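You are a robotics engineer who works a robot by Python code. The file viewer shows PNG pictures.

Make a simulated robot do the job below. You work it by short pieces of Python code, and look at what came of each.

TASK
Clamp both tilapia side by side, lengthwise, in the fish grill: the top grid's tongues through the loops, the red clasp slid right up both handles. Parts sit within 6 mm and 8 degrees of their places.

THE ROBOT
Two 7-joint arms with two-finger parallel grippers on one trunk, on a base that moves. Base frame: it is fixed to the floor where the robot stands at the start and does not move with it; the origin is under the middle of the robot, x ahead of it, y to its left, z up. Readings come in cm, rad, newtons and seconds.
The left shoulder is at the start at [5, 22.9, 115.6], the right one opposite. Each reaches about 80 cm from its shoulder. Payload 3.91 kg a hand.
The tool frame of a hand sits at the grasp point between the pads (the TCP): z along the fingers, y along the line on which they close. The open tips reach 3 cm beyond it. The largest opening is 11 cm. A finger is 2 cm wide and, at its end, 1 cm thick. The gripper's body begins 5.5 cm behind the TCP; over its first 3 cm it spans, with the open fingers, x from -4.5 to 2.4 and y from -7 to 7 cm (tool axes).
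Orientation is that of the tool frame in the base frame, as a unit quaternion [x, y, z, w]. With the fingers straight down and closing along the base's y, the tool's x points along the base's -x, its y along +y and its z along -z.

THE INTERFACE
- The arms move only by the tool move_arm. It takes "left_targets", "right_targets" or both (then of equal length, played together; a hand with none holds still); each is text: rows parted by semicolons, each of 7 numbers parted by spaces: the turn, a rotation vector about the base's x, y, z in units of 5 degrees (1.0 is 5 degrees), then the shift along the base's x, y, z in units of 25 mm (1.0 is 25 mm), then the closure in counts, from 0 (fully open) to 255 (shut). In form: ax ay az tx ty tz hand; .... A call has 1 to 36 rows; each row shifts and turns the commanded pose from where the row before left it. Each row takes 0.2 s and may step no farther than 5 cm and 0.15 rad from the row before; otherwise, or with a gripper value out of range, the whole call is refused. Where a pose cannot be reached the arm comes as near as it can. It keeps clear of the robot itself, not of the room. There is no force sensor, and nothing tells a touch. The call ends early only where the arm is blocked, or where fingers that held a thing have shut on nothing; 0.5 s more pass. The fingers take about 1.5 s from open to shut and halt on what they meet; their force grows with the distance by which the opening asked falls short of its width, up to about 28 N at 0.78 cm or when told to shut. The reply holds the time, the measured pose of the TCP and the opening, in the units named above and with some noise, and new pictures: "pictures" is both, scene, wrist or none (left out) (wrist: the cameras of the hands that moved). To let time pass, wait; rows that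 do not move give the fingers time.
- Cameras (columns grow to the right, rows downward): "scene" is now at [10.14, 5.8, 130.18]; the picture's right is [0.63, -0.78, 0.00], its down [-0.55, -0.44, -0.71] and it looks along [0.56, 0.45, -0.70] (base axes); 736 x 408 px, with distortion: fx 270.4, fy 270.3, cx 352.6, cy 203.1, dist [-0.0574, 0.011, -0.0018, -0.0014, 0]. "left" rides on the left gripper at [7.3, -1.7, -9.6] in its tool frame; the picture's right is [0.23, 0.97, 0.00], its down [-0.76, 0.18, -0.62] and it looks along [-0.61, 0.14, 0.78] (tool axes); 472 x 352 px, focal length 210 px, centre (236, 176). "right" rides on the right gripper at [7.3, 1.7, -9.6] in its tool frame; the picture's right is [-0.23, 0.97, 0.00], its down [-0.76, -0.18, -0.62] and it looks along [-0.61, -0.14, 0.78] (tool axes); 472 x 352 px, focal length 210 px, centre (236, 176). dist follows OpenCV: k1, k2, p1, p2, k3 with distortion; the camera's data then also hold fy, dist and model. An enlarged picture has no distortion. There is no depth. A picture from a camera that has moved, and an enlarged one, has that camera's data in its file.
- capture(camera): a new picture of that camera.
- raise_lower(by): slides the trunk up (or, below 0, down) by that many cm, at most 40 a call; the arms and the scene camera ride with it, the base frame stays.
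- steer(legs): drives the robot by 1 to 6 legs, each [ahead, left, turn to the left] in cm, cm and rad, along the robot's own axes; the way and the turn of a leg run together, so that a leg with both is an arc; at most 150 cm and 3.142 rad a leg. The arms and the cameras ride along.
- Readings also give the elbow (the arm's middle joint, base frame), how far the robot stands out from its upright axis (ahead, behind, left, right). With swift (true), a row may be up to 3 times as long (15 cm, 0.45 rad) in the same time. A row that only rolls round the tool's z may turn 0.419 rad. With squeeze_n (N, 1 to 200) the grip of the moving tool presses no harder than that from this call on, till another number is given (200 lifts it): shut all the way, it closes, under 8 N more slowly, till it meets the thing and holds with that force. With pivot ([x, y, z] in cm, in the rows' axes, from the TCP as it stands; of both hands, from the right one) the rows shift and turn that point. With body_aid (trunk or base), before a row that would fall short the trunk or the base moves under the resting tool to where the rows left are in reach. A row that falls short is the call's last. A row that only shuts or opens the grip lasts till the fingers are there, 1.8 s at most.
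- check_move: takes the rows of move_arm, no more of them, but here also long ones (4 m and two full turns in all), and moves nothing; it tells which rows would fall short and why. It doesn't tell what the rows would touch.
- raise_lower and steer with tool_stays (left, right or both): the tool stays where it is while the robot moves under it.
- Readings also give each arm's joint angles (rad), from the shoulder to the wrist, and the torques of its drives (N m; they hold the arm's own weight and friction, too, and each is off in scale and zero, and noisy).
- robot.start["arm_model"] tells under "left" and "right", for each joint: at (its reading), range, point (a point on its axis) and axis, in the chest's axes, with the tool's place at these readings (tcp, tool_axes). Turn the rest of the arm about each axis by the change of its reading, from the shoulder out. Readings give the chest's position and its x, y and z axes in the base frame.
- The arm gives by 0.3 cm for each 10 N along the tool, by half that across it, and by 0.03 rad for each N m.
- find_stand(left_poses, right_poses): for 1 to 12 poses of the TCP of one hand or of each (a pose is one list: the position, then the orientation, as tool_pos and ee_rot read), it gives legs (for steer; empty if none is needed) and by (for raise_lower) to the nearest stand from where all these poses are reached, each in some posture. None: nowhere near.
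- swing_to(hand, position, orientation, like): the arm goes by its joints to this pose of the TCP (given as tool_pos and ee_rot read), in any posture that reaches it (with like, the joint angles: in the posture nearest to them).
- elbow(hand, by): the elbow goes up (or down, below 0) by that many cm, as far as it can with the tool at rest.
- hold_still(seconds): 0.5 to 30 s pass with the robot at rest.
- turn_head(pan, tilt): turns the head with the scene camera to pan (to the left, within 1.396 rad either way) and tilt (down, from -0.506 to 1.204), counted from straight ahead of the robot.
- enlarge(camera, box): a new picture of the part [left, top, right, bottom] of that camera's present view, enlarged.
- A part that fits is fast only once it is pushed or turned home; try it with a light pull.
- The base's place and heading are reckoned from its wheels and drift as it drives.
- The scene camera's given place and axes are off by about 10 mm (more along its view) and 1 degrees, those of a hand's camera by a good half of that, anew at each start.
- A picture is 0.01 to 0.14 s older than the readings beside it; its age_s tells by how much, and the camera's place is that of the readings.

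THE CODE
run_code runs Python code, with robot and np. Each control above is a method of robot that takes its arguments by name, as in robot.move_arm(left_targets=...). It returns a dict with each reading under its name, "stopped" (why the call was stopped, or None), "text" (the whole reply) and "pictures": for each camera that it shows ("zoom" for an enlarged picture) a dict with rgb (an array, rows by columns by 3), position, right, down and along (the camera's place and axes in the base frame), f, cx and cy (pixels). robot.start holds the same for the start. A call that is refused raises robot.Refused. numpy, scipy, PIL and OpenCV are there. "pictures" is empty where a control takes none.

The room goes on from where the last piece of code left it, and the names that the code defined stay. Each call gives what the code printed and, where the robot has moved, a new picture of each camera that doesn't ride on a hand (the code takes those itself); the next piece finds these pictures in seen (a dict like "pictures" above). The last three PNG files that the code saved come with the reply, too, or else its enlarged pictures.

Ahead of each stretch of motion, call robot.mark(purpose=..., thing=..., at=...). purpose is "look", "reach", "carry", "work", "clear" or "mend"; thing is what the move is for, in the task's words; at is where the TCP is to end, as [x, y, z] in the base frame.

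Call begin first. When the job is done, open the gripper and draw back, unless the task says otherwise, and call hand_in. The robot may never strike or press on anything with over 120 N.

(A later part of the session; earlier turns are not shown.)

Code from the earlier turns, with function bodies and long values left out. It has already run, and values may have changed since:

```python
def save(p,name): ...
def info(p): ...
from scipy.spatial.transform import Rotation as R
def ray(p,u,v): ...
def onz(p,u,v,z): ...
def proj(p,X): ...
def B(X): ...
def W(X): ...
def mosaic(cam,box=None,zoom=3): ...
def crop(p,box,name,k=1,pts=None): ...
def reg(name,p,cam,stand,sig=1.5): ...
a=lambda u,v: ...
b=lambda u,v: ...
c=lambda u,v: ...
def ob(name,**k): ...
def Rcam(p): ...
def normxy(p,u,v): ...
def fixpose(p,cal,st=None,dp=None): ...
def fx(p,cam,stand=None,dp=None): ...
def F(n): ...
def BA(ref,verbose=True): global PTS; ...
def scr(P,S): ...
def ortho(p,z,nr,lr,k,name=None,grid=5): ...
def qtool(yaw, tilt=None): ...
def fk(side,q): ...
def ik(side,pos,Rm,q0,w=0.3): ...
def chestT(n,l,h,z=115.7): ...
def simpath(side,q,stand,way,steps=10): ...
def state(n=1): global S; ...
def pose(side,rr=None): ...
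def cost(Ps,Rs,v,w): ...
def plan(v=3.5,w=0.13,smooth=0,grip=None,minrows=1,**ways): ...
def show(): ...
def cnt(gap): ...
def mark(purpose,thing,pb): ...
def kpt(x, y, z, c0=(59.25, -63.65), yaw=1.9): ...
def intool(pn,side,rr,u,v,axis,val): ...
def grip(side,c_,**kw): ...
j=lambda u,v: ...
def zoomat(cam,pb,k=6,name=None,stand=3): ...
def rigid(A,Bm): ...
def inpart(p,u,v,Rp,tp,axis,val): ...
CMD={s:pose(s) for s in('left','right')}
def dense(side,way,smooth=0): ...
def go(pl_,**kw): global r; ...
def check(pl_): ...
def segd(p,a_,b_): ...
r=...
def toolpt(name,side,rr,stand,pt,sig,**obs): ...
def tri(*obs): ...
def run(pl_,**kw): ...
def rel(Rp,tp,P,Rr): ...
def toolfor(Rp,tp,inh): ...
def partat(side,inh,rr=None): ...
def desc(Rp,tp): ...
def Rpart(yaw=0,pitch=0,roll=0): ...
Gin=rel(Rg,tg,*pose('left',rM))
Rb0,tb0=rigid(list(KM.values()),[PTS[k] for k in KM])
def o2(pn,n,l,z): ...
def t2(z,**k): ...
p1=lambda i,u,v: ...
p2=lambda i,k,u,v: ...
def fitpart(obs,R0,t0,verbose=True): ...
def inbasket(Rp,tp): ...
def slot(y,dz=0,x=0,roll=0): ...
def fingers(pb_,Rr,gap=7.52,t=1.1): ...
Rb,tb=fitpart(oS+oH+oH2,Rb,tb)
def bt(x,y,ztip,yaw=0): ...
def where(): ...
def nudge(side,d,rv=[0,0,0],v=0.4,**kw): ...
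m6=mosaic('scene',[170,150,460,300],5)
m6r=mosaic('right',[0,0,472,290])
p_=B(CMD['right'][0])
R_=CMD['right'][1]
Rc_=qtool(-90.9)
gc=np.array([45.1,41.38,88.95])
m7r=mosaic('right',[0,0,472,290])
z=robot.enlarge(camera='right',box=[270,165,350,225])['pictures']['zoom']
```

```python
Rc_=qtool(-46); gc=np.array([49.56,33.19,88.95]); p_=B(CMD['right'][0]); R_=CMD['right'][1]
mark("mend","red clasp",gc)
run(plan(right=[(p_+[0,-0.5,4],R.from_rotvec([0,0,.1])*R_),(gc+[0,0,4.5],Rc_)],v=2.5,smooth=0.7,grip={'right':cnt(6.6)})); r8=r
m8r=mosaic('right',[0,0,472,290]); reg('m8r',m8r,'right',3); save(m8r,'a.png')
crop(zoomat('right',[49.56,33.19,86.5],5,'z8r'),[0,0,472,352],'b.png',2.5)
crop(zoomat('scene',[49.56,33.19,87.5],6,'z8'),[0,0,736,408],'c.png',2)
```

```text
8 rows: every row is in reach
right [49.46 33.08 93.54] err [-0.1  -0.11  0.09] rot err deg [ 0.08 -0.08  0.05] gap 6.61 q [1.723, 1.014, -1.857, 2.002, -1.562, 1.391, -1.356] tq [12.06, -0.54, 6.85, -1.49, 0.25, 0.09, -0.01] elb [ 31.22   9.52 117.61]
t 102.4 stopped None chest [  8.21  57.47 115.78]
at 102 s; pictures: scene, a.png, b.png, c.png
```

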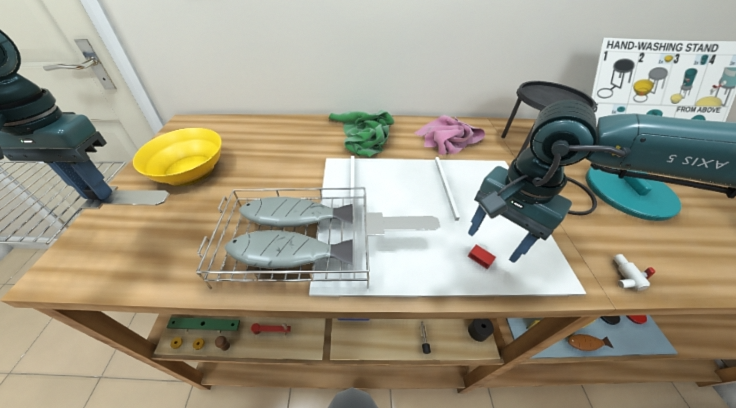

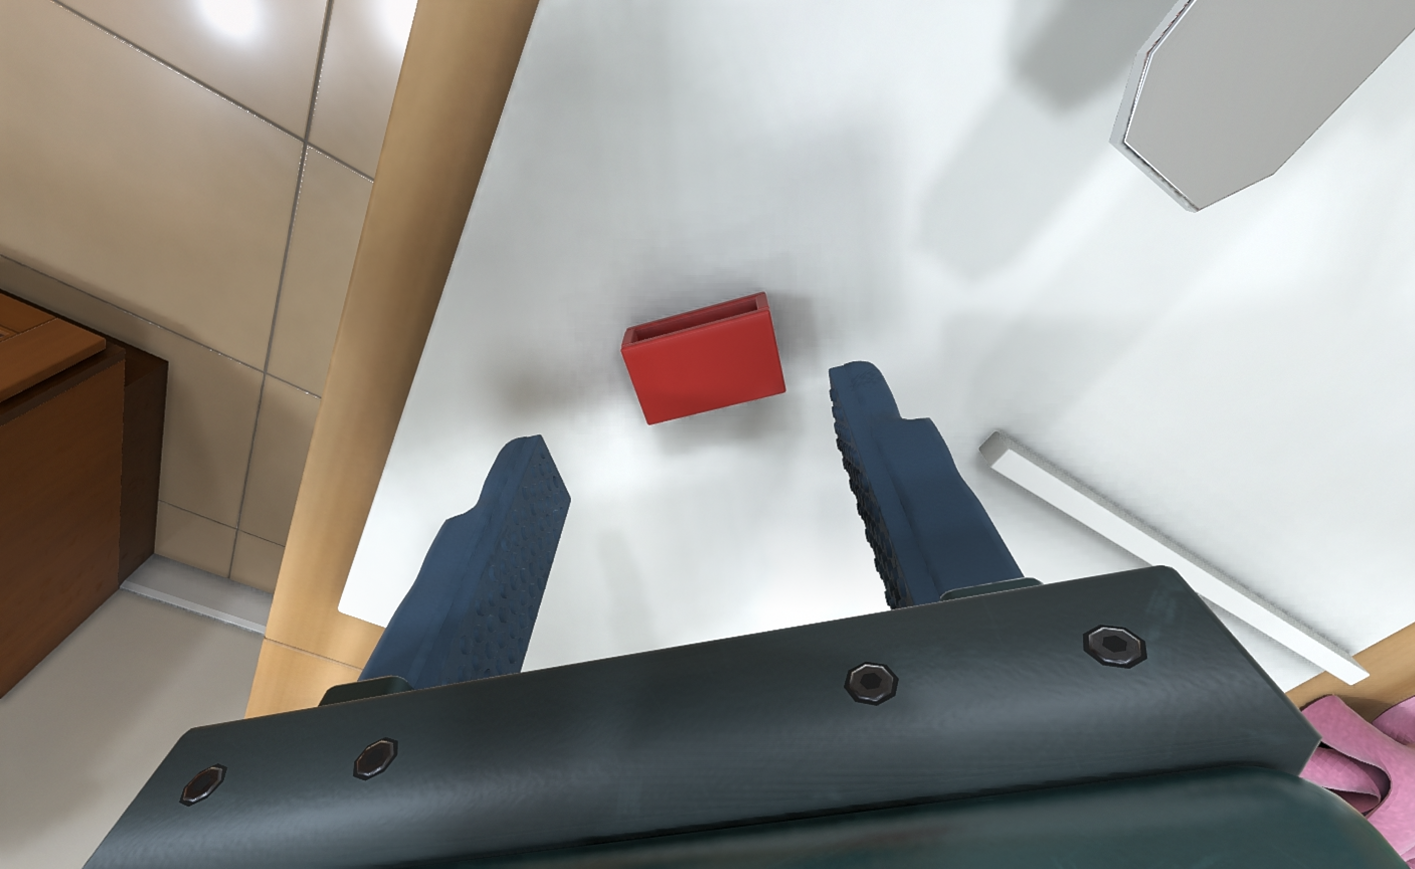

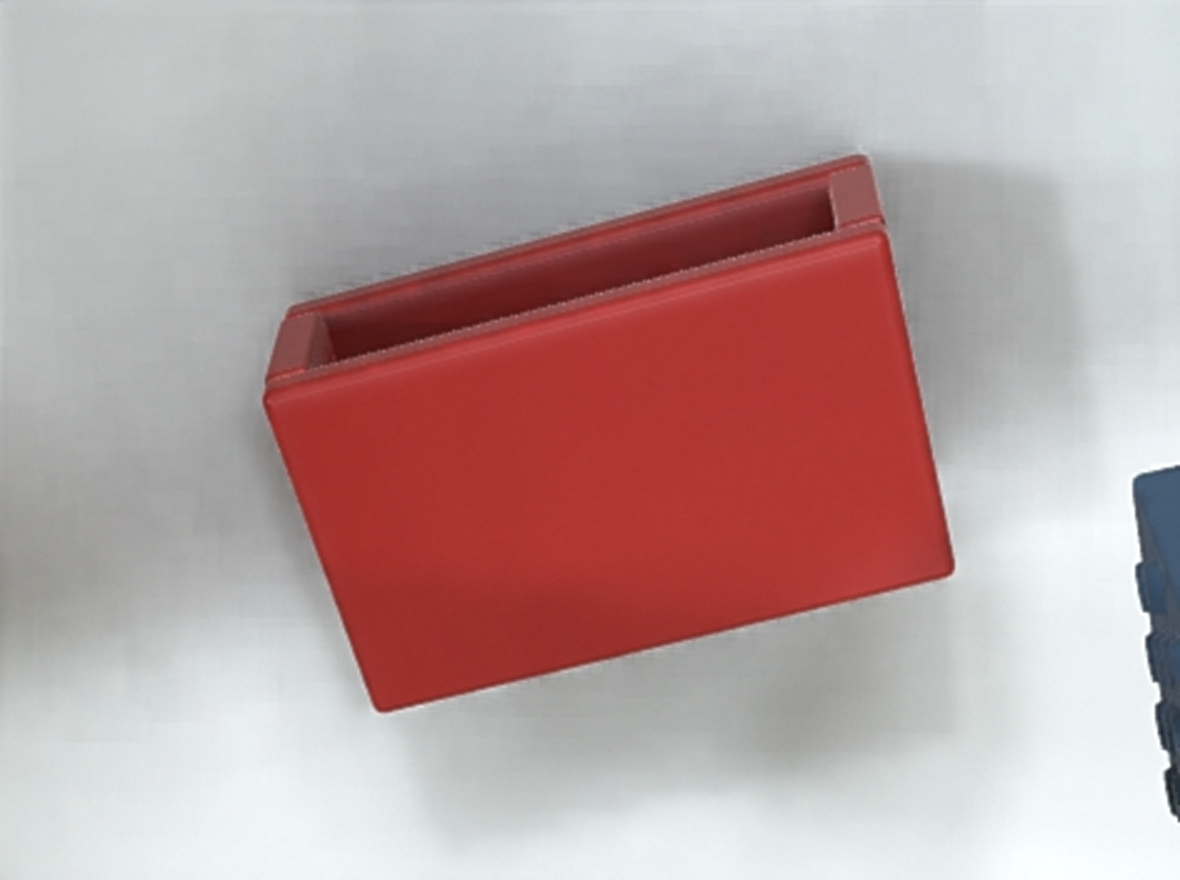

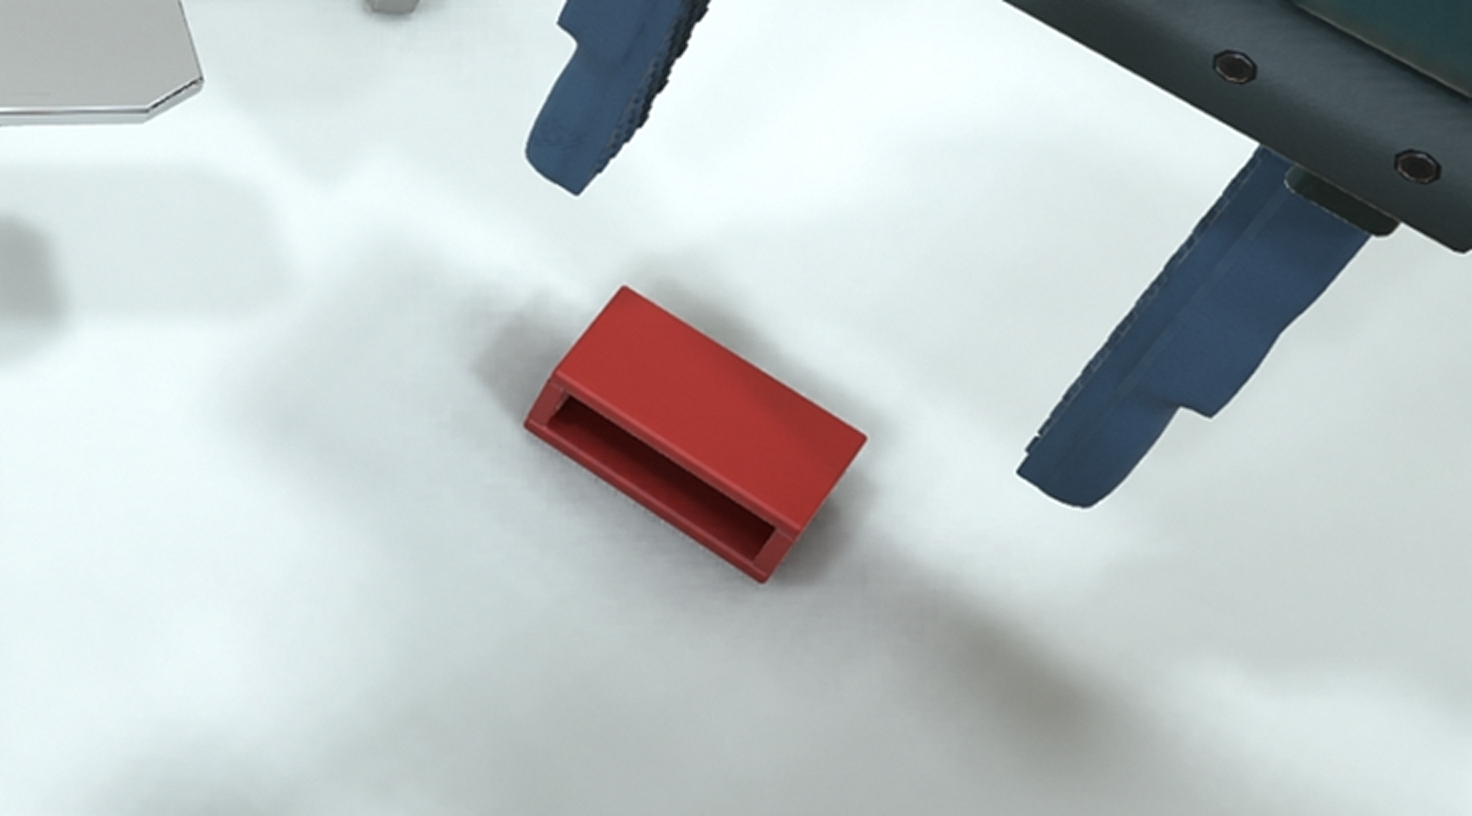

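```python
a8=F('z8r'); b8=F('z8'); CM={}; CP={}
for nm,X,u1,u2 in[('tLB',[-1.2,2.05,.82],(886,228),(551,373)),('tRB',[1.2,2.05,.82],(957,574),(625,284)),('tRF',[1.2,-2.05,.82],(376,714),(869,437)),('tLF',[-1.2,-2.05,.82],(263,399),(798,533)),('bLB',[-1.2,2.05,-.82],(866,153),(523,427)),('bLF',[-1.2,-2.05,-.82],(288,305),(765,585))]:
    Y,e=tri((a8,u1[0]/2.5,u1[1]/2.5),(b8,u2[0]/2,u2[1]/2)); CM[nm]=X; CP[nm]=Y
Rcl,tcl=rigid(list(CM.values()),list(CP.values())); print(desc(Rcl,tcl))
for k in CM: print(k,Rcl.inv().apply(CP[k]-tcl))
print('slot',[inpart(b8,u/2,v/2,Rcl,tcl,0,-1.2).round(2).tolist() for u,v in[(565,391),(776,528),(756,560),(548,424)]])
print('slot',[inpart(a8,u/2.5,v/2.5,Rcl,tcl,0,-1.2).round(2).tolist() for u,v in[(829,178),(834,226),(322,310),(306,367)]])
x_=B(Rcl.apply([1,0,0])); yawc=np.degrees(np.arctan2(x_[0],-x_[1]))
Rc_=qtool(-90+yawc); gc=B(tcl+Rcl.apply([0.05,0,0])); gc[2]=88.88; gc[:2]+=[.07,.07]; print(gc)
mark("mend","red clasp",gc)
run(plan(right=[(gc,Rc_)],v=1.3)); r9=r
m9r=mosaic('right',[0,0,472,290]); reg('m9r',m9r,'right',3); crop(m9r,[400,200,1000,700],'a.png',2,proj(F('m9r'),tcl+Rcl.apply(list(CM.values()))))
print(rel(Rcl,tcl,*pose('right'))[1])
```

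```text
c [49.7  33.33 86.42] yaw 44.39 pitch(handle up) 0.42 roll(back up) -1.34
tLB [-1.19  2.04  0.76]
tRB [1.2  2.05 0.81]
tRF [ 1.16 -2.05  0.84]
tLF [-1.15 -2.06  0.72]
bLB [-1.2   2.05 -0.76]
bLF [-1.21 -2.03 -0.74]
slot [[-1.2, 1.8, 0.57], [-1.2, -1.7, 0.52], [-1.2, -1.71, -0.39], [-1.2, 1.8, -0.36]]
slot [[-1.2, 1.71, -0.41], [-1.2, 1.66, 0.54], [-1.2, -1.8, -0.41], [-1.2, -1.84, 0.62]]
[49.81 33.36 88.88]
5 rows: every row is in reach
right [49.63 33.24 88.94] err [-0.18 -0.13  0.06] rot err deg [ 0.08  0.08 -0.11] gap 6.61 q [1.625, 0.986, -1.894, 1.969, -1.651, 1.302, -1.349] tq [12.09, -0.32, 6.5, -0.98, 0.11, -0.05, 0.02] elb [ 32.16  10.01 116.07]
t 103.8 stopped None chest [  8.22  57.48 115.78]
[0.01 0.12 2.52]
at 104 s; pictures: scene, a.png
```

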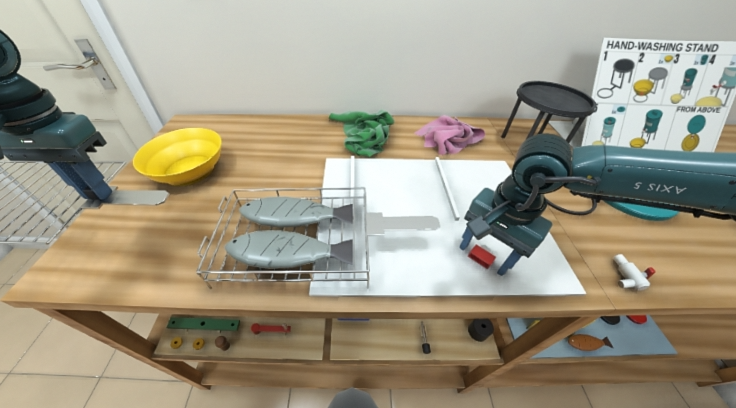

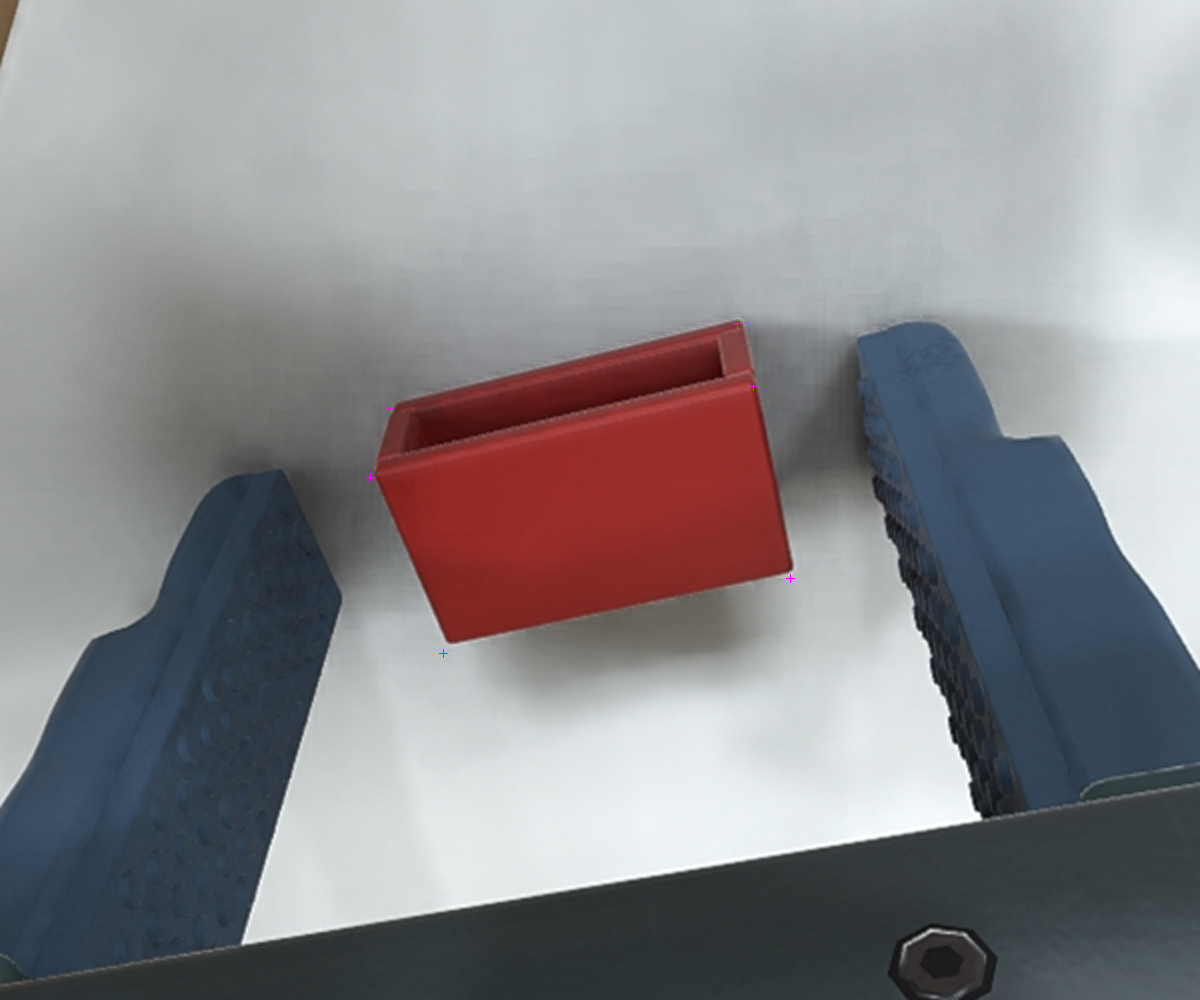

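```python
run(plan(right=[(gc+[0.05,0.03,-0.2],Rc_)],v=1))
grip('right',255,squeeze_n=7); r10=r
m10r=mosaic('right',[0,0,472,290]); reg('m10r',m10r,'right',3); crop(m10r,[400,200,1000,700],'a.png',2,proj(F('m10r'),tcl+Rcl.apply(list(CM.values()))))
```

```text
1 rows: every row is in reach
right [49.75 33.29 88.78] err [-0.11 -0.1   0.1 ] rot err deg [-0.    0.16 -0.22] gap 6.63 q [1.621, 0.983, -1.894, 1.963, -1.653, 1.3, -1.349] tq [12.31, -0.61, 6.15, -1.62, 0.06, -0.1, -0.01] elb [ 32.37  10.02 115.95]
t 104.4 stopped None chest [  8.19  57.49 115.78]
right [49.78 33.33 88.78] err [-0.08 -0.07  0.1 ] rot err deg [ 0.   -0.   -0.22] gap 4.1 q [1.653, 0.976, -1.929, 1.963, -1.641, 1.286, -1.346] tq [11.77, -0.9, 5.82, -0.75, 0.28, -0.1, -0.02] elb [ 32.58  10.55 116.63]
t 106.7 stopped None chest [  8.05  57.51 115.55]
at 107 s; pictures: scene, a.png
```

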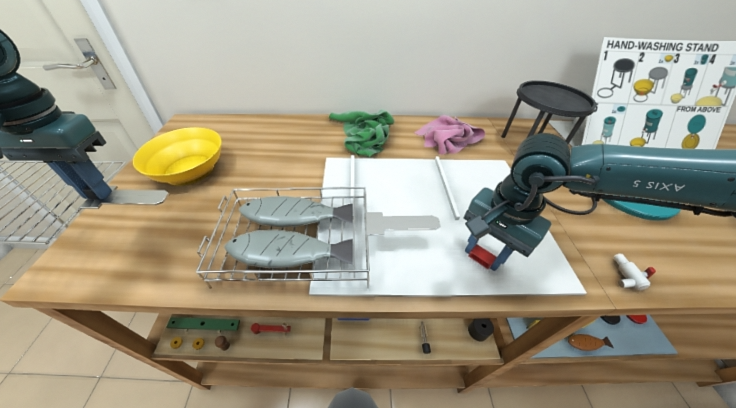

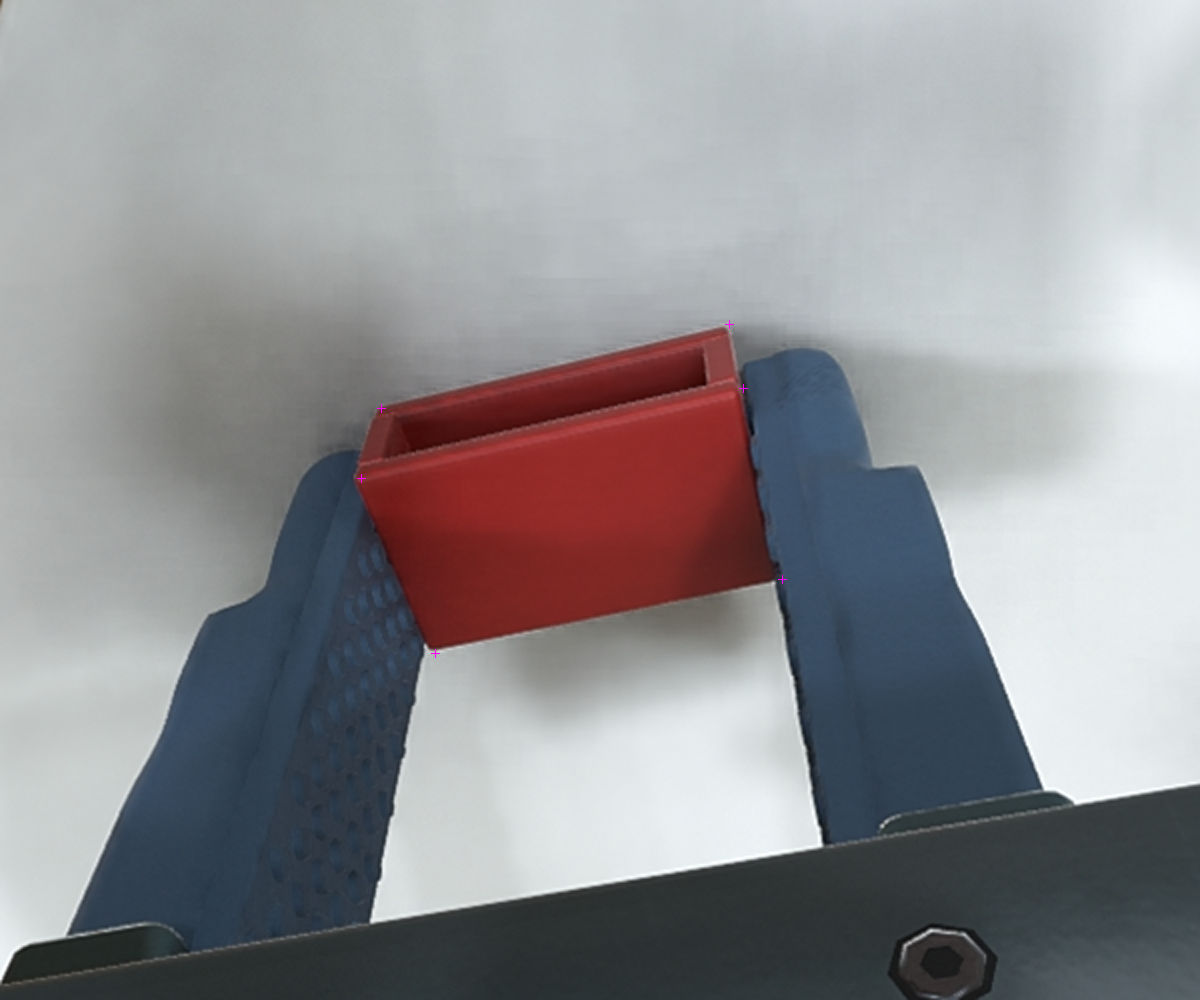

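```python
def inframe(p,Rp,tp):
    q=dict(p); q['position']=Rp.inv().apply(p['position']-tp)
    for k in('right','down','along'): q[k]=Rp.inv().apply(p[k])
    return q
A_=inframe(F('mFr'),Rb0,tb0); B_=inframe(F('m3'),Rb,tb)
for u1,u2 in[((230+164/4,200+396/4),(296,242)),((230+304/4,200+729/4),(267,301)),((230+255/4,200+403/4),(307,260)),((230+380/4,200+714/4),(278,321)),((368,535),(197,447)),((396,598),(158,530))]: print(tri((A_,*u1),(B_,*u2)))
pw,Rw=bt(39.5,0,-0.4)
mark("carry","red clasp",pw)
p_=B(CMD['right'][0])
run(plan(right=[(p_+[0,0,2.5],Rc_),(pw,Rw)],v=2,smooth=0.6),squeeze_n=10)
assert 3.9<r['right_finger_gap']<4.3
def gridpose(dx,dz,pitch,dy=0,yaw=0,roll=0):
    # the tongues' underside passes dz above the top of the basket's end rim
    Rq=R.from_rotvec([0,0,np.radians(yaw)])*R.from_rotvec([0,-np.radians(pitch),0])*R.from_rotvec([np.radians(roll),0,0])
    c_=np.array([-13.5,dy,0.2+dz])-Rq.apply([-13.5-dx,0,-0.2])
    return Rb*Rq,tb+Rb.apply(c_)
gt=lambda *a_,**k_:toolfor(*gridpose(*a_,**k_),Gin)
print(gt(0,0,0)[0],gt(2.8,1.5,5)[0])
mark("carry","top grid",gt(0,0,0)[0])
ph,Rh=gt(3.0,1.3,5)
run(plan(left=[(ph+[0,8,4.2],gt(3,1.3,3)[1]),(ph+[0,0,3],Rh),(ph,Rh)],v=3,smooth=0.8),squeeze_n=200); r11=r
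m11=mosaic('scene',[170,150,460,300],5); reg('m11',m11,'scene',3)
m11l=mosaic('left',[0,0,472,290]); reg('m11l',m11l,'left',3)
Rg,tg=partat('left',Gin); print(inbasket(Rg,tg))
gp=[[x,y,0] for x in(-13.5,13.5) for y in(-9.5,9.5)]+[[-15.65,y,.2] for y in(-5.58,-4.44,4.44,5.58)]+[[26.5,1,.2],[26.5,-1,.2],[16.5,-2.55,.2]]
kc=[[x,y,z] for x in(-13.5,13.5) for y in(-9.5,9.5) for z in(0,-2.5)]
crop(m11,[0,0,1490,900],'a.png',1,proj(F('m11'),np.vstack([tg+Rg.apply(gp),tb+Rb.apply(kc)]))); crop(m11l,[0,0,1415,860],'b.png',1,proj(F('m11l'),np.vstack([tg+Rg.apply(gp),tb+Rb.apply(kc+gp[-3:])])))
```

```text
(array([-14.05,   6.6 ,   1.01]), [0.04, 0.04])
(array([-13.92,   3.29,   1.18]), [0.07, 0.07])
(array([-13.88,   6.51,   0.07]), [0.09, 0.09])
(array([-13.93,   3.34,   0.  ]), [0.11, 0.11])
(array([-13.94,  -3.4 ,   1.16]), [0.07, 0.07])
(array([-14.03,  -6.55,   0.95]), [0.1, 0.1])
9 rows: every row is in reach
right [52.99 28.95 94.82] err [-0.34 -0.01  0.07] rot err deg [-0.23 -0.05  0.11] gap 4.1 q [1.77, 1.021, -1.878, 1.847, -1.534, 1.433, -0.75] tq [12.73, -1.42, 6.83, -1.66, 0.17, 0.12, 0.03] elb [ 30.78   9.13 118.91]
t 108.8 stopped None chest [  8.09  57.49 115.52]
[53.52 53.61 95.26] [53.49 51.38 99.53]
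18 rows: every row is in reach
left [53.32 51.19 99.39] err [-0.17  0.02  0.03] rot err deg [-0.12  0.18 -0.1 ] gap 1.77 q [1.655, 0.101, -1.595, 1.426, 1.689, -1.454, 1.307] tq [19.13, 0.71, 6.17, -1.48, 0.05, -0.13, -0.14] elb [ 43.81  82.15 118.09]
t 113.0 stopped None chest [  8.08  57.46 115.59]
pos [ 2.92 -0.16  3.14]  rotvec deg [-0.19 -5.12 -0.09]
at 113 s; pictures: scene, a.png, b.png
```

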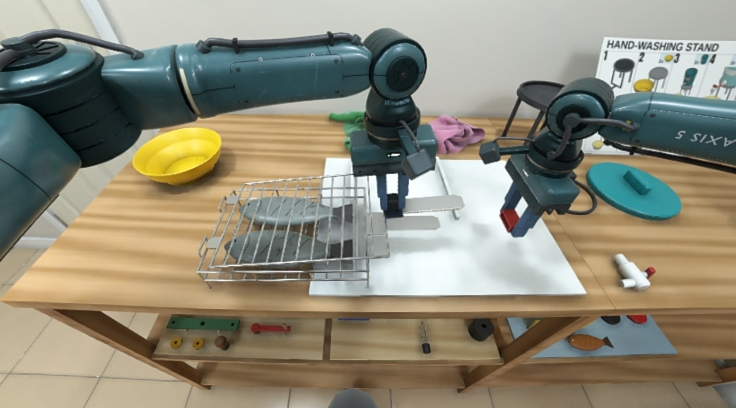

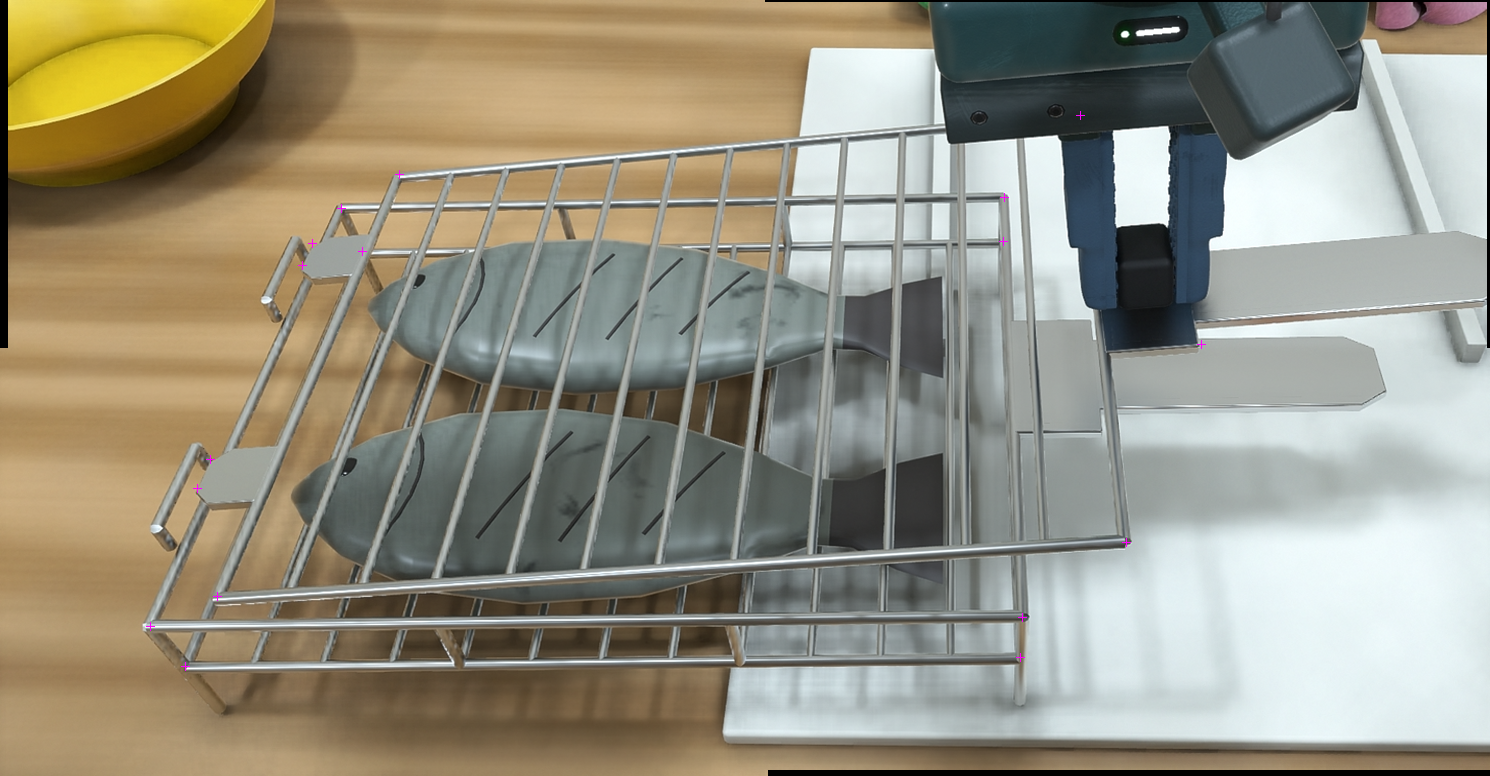

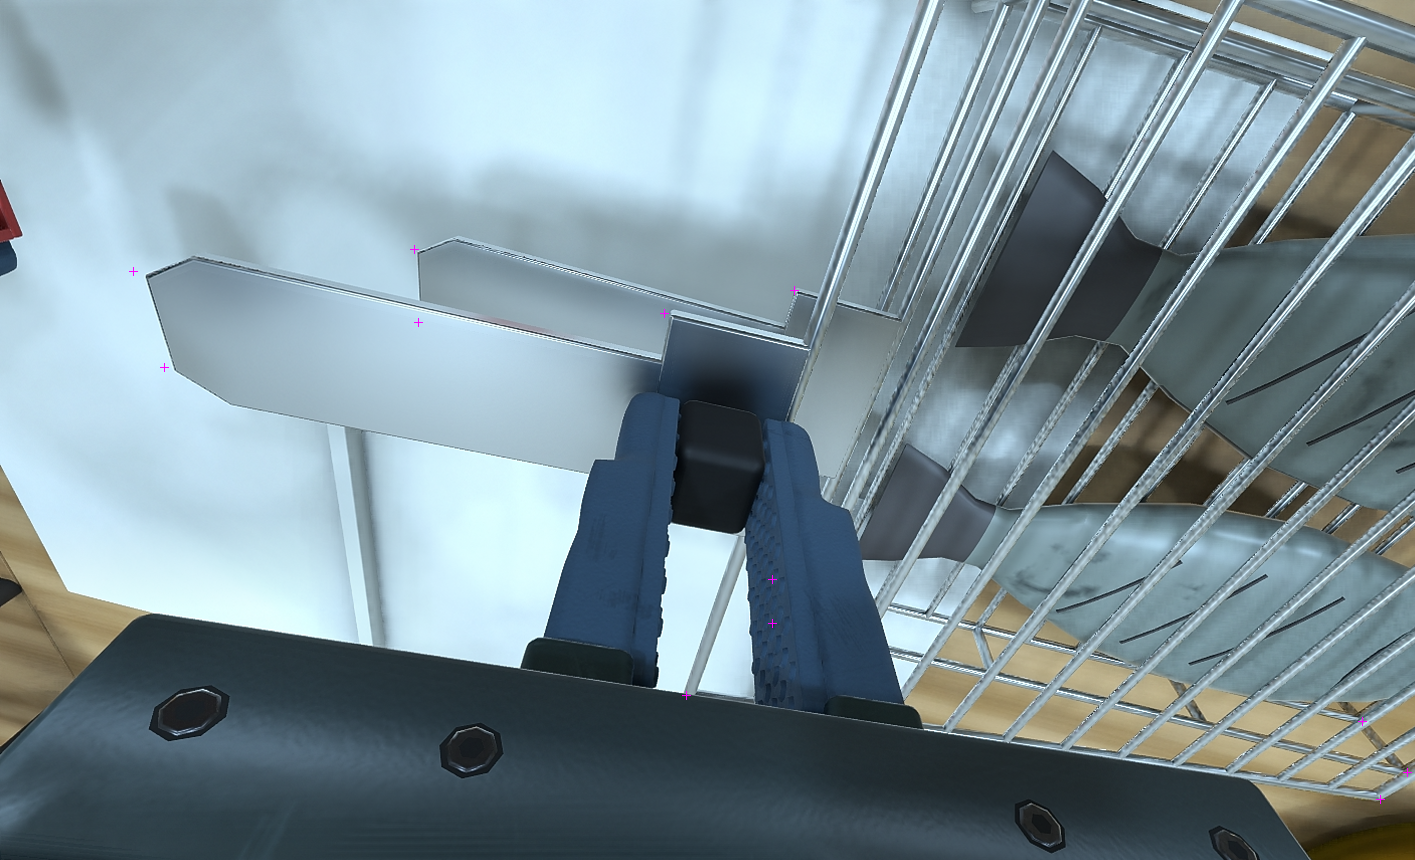

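```python
s_=F('m11'); l_=F('m11l')
GL=[([26.5,1,.2],(175,371)),([26.5,-1,.2],(146,277)),([25.55,1.55,.2],(231,404)),([16.5,-2.55,.2],(671,317)),([13.5,9.5,0],(690,694)),([-13.5,9.5,0],(1379,797)),([6.75,-9.5,0],(1362,33)),([0,9.5,0],(1062,750))]
oG=[(s_,X,uv) for X,uv in[([-13.5,9.5,0],(400,178)),([-13.5,-9.5,0],(219,600)),([13.5,-9.5,0],(1126,542)),([-15.65,5.58,.2],(312,248)),([-15.65,4.44,.2],(303,268)),([-15.65,-4.44,.2],(211,463)),([-15.65,-5.58,.2],(198,491)),([16.5,-2.55,.2],(1197,346))]]+[(l_,X,uv) for X,uv in GL]
Rg,tg=fitpart(oG,Rg,tg)
oK=[(s_,X,uv) for X,uv in[([-13.5,9.5,0],(341,209)),([13.5,9.5,0],(1003,198)),([13.5,-9.5,0],(1023,616)),([-13.5,-9.5,0],(149,626)),([-13.5,-9.5,-2.5],(186,666)),([13.5,-9.5,-2.5],(1021,659)),([16.5,2.55,.2],(1090,320)),([16.5,-2.55,.2],(1101,431)),([26.5,1,.2],(1372,348)),([26.5,-1,.2],(1386,391))]]+[(l_,X,uv) for X,uv in[([26.5,-1,.2],(418,254)),([16.5,-2.55,.2],(797,293)),([4.5,9.5,-2.5],(975,621)),([-4.5,9.5,-2.5],(1174,678))]]
Rb2,tb2=fitpart(oK,Rb,tb); print('was',desc(Rb,tb))
Rb,tb=Rb2,tb2
print(inbasket(Rg,tg)); Gin=rel(Rg,tg,*pose('left',r11))
def tongues():
    Rp,tp=partat('left',Gin); return [Rb.inv().apply(tp+Rp.apply(X)-tb).round(2).tolist() for X in([-15.65,-5,-.2],[-15.65,5,-.2],[26.5,0,-.2])]
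print(tongues())
run(plan(left=[gt(2.7,0.45,5,0.08),gt(2.05,0.1,5,0.08)],v=0.6),squeeze_n=200); r12=r; print(tongues())
Rg,tg=partat('left',Gin)
z=zoomat('scene',B(tb+Rb.apply([-13,-0.5,0.5])),4.5,'z12'); crop(z,[200,0,560,408],'a.png',2.5,proj(F('z12'),np.vstack([tg+Rg.apply(gp),tb+Rb.apply(kc)])))
z=zoomat('left',B(tb+Rb.apply([-13,7,0.5])),6,'z12l'); crop(z,[0,0,472,352],'b.png',2.5,proj(F('z12l'),np.vstack([tg+Rg.apply(gp),tb+Rb.apply(kc)])))
```

```text
c [53.45 65.65 93.96] yaw -0.35 pitch(handle up) 7.08 roll(back up) 0.08 res [1.9, 1.4, 4.2, 1.0, 1.0, 0.7, 0.4, 0.7, 1.1, 0.6, 1.1, 0.9, 0.7, 2.3, 5.5, 0.5]
c [53.59 68.39 90.86] yaw -0.18 pitch(handle up) 1.67 roll(back up) -0.04 res [0.5, 0.4, 1.2, 1.8, 1.2, 2.4, 0.5, 0.6, 0.6, 0.8, 0.6, 2.2, 8.0, 2.6]
was c [53.55 68.37 90.92] yaw -0.31 pitch(handle up) 1.79 roll(back up) 0.21
pos [ 2.83 -0.14  3.01]  rotvec deg [ 0.11 -5.41 -0.17]
[[-12.75, -5.09, 1.33], [-12.72, 4.91, 1.35], [29.23, -0.22, 5.31]]
4 rows: every row is in reach
left [53.5  51.94 98.23] err [-0.1  -0.04  0.13] rot err deg [-0.27 -0.05 -0.02] gap 1.77 q [1.635, 0.126, -1.607, 1.443, 1.672, -1.442, 1.3] tq [18.21, 0.23, 6.05, -1.45, 0.03, -0.04, -0.12] elb [ 43.76  82.74 117.41]
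t 114.0 stopped None chest [  8.08  57.48 115.59]
[[-13.53, -5.0, 0.27], [-13.53, 5.0, 0.28], [28.44, -0.02, 4.15]]
at 114 s; pictures: scene, a.png, b.png
```

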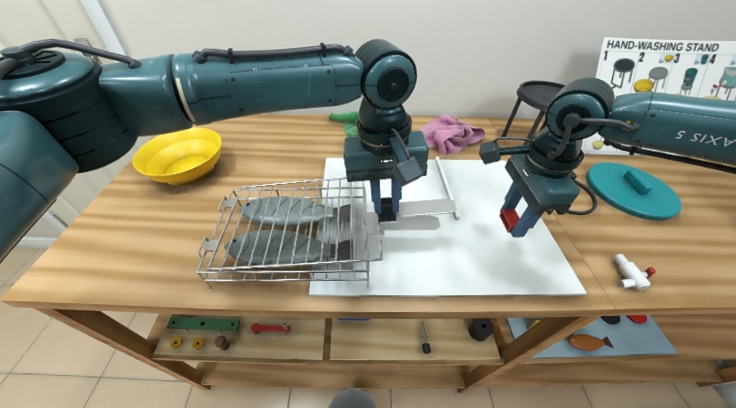

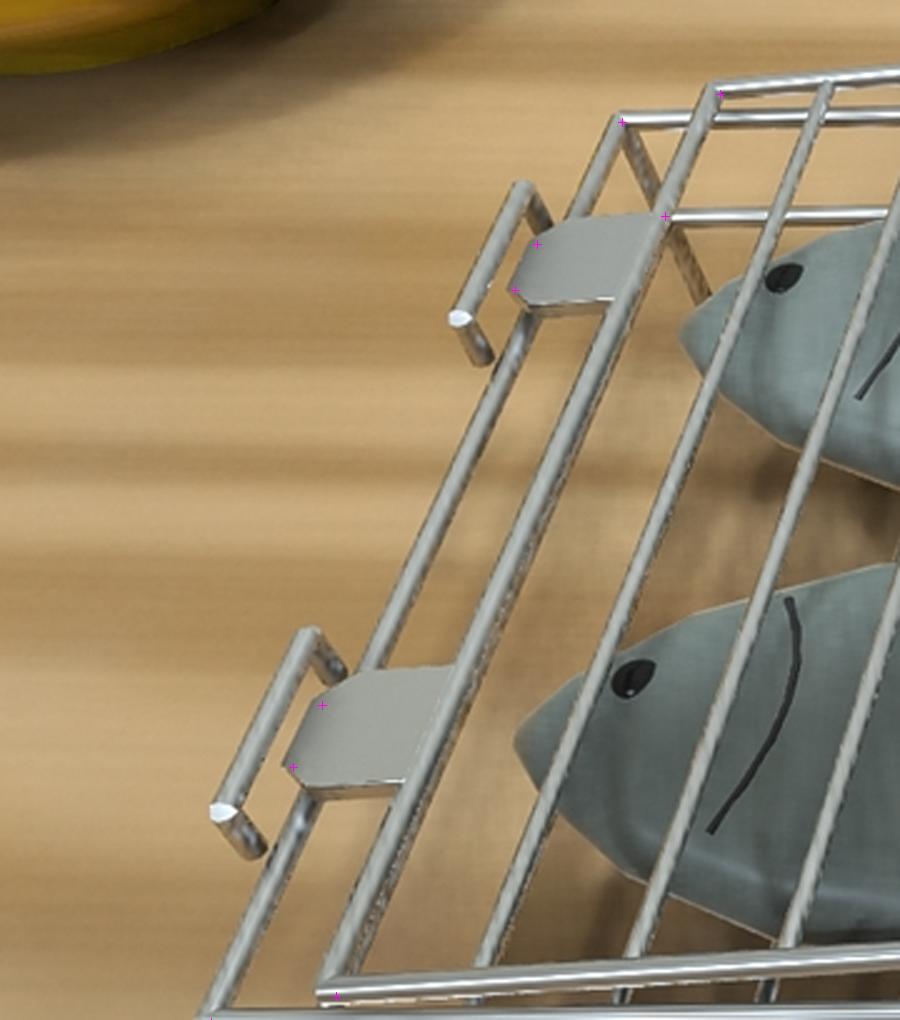

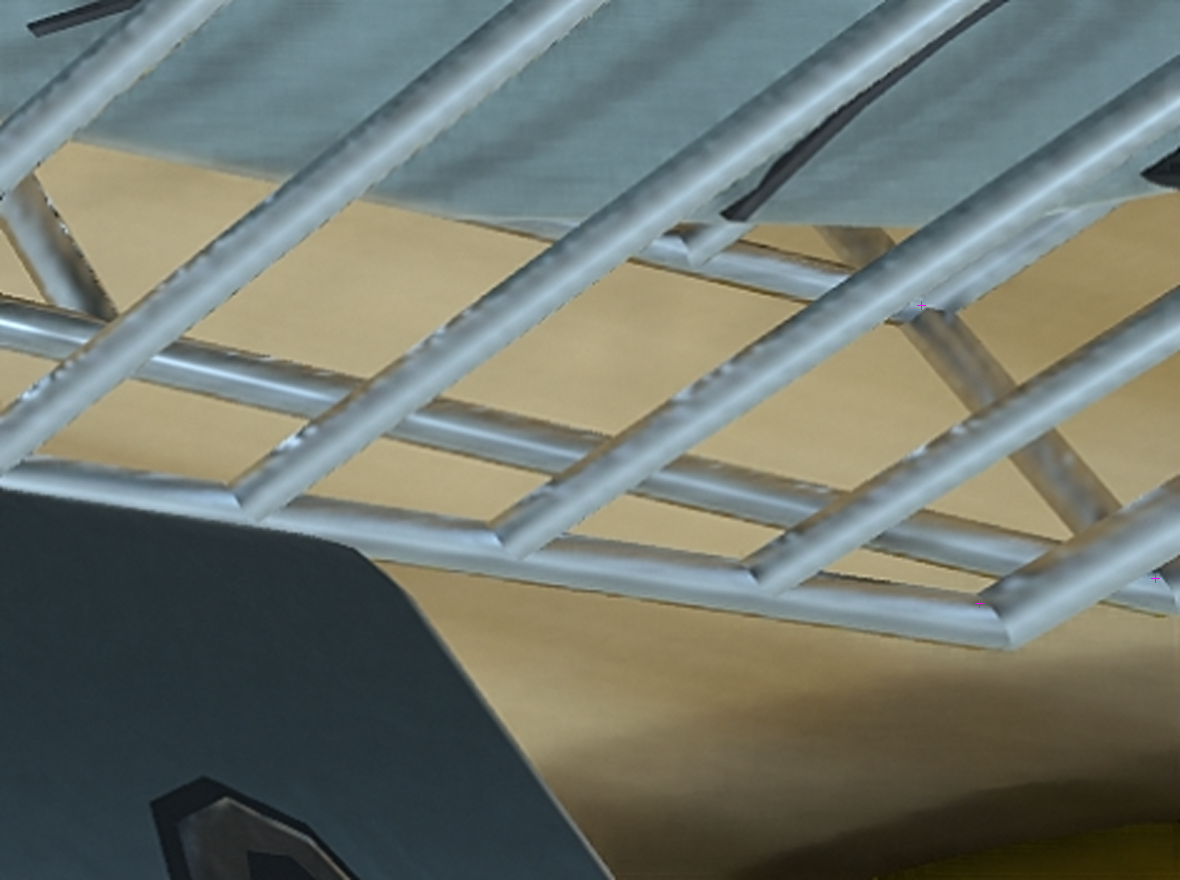

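```python
mark("work","top grid's tongues",gt(0.1,-0.05,4,0.08)[0])
run(plan(left=[gt(1.85,-0.12,5,0.08),gt(0.15,-0.1,4.5,0.08)],v=0.4),squeeze_n=200); r13=r; print(tongues())
Rg,tg=partat('left',Gin)
z=zoomat('scene',B(tb+Rb.apply([-13,-0.5,0.5])),4.2,'z13'); crop(z,[200,0,560,408],'a.png',2.5,proj(F('z13'),np.vstack([tg+Rg.apply(gp),tb+Rb.apply(kc)])))
```

```text
6 rows: every row is in reach
left [53.59 53.84 97.38] err [-0.01  0.05 -0.06] rot err deg [-0.04 -0.09 -0.06] gap 1.77 q [1.625, 0.18, -1.616, 1.492, 1.656, -1.44, 1.295] tq [18.29, 0.3, 5.97, -1.08, 0.03, 0.08, -0.1] elb [ 43.69  84.45 116.92]
t 115.5 stopped None chest [  8.08  57.46 115.59]
[[-15.55, -4.89, -0.14], [-15.54, 5.11, -0.12], [26.48, 0.06, 3.2]]
at 116 s; pictures: scene, a.png
```

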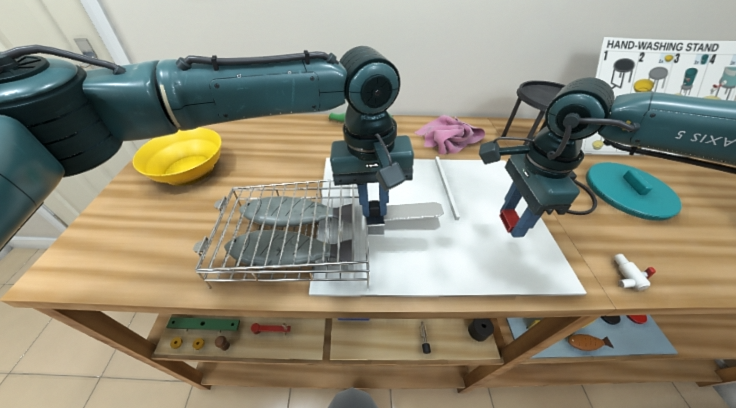

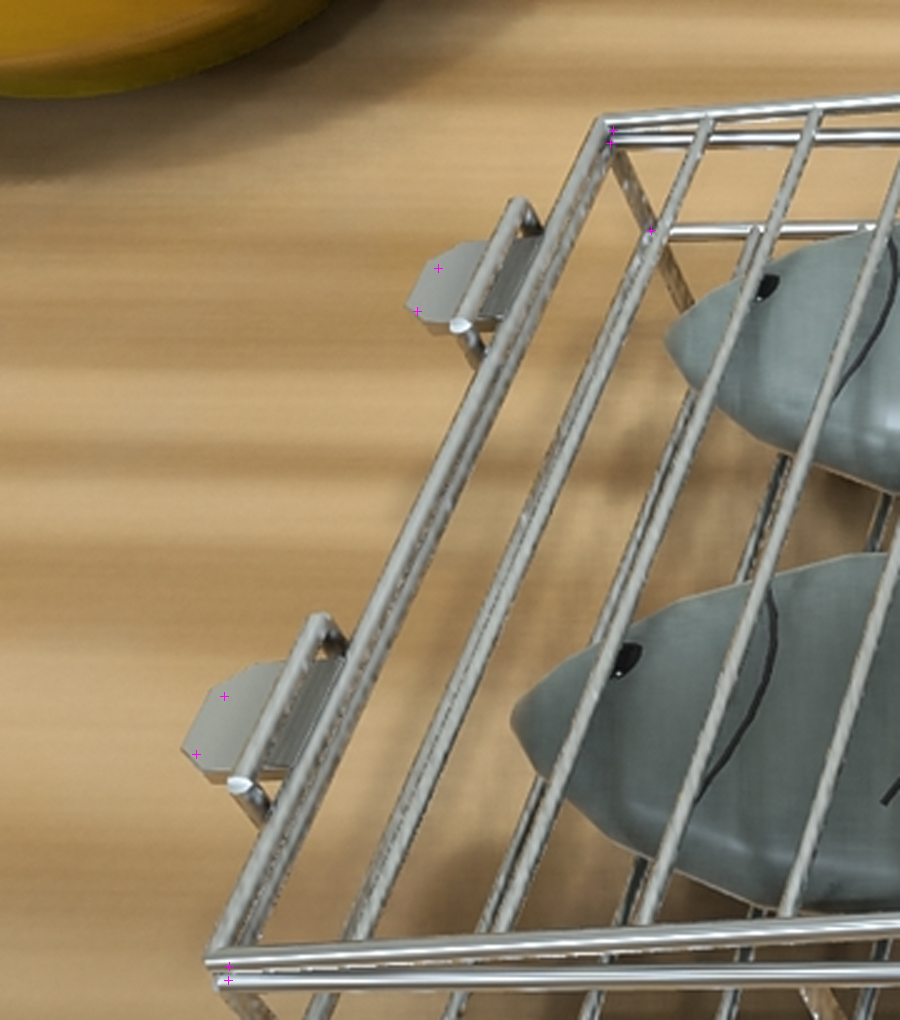

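```python
mark("work","top grid",gt(0.15,0,0,0.03)[0])
run(plan(left=[gt(0.17,-0.03,0.7,0.03)],v=0.5),squeeze_n=200); r14=r; print(tongues())
def looks(tag):
    global Rg,tg
    m=mosaic('scene',[170,150,460,300],5); reg('m'+tag,m,'scene',3)
    ml=mosaic('left',[0,0,472,290]); reg('m'+tag+'l',ml,'left',3)
    Rg,tg=partat('left',Gin)
    crop(m,[0,0,1490,900],'a.png',1,proj(F('m'+tag),np.vstack([tg+Rg.apply(gp),tb+Rb.apply(kc)]))); crop(ml,[0,0,1415,860],'b.png',1,proj(F('m'+tag+'l'),np.vstack([tg+Rg.apply(gp),tb+Rb.apply(kc+gp[-3:])])))
    crop(zoomat('scene',B(tb+Rb.apply([20.5,-1,0.5])),6,'z'+tag),[0,0,736,408],'c.png',2)
looks('14')
```

```text
5 rows: every row is in reach
left [53.65 53.42 95.58] err [ 0.1   0.03 -0.05] rot err deg [-0.2   0.11 -0.11] gap 1.77 q [1.611, 0.12, -1.651, 1.436, 1.639, -1.468, 1.299] tq [18.1, 0.6, 6.02, -1.27, -0.01, -0.12, -0.17] elb [ 43.89  82.4  116.81]
t 116.8 stopped None chest [  8.14  57.4  115.54]
[[-15.51, -4.82, -0.0], [-15.49, 5.18, -0.02], [26.65, 0.1, 0.65]]
at 117 s; pictures: scene, a.png, b.png, c.png
```

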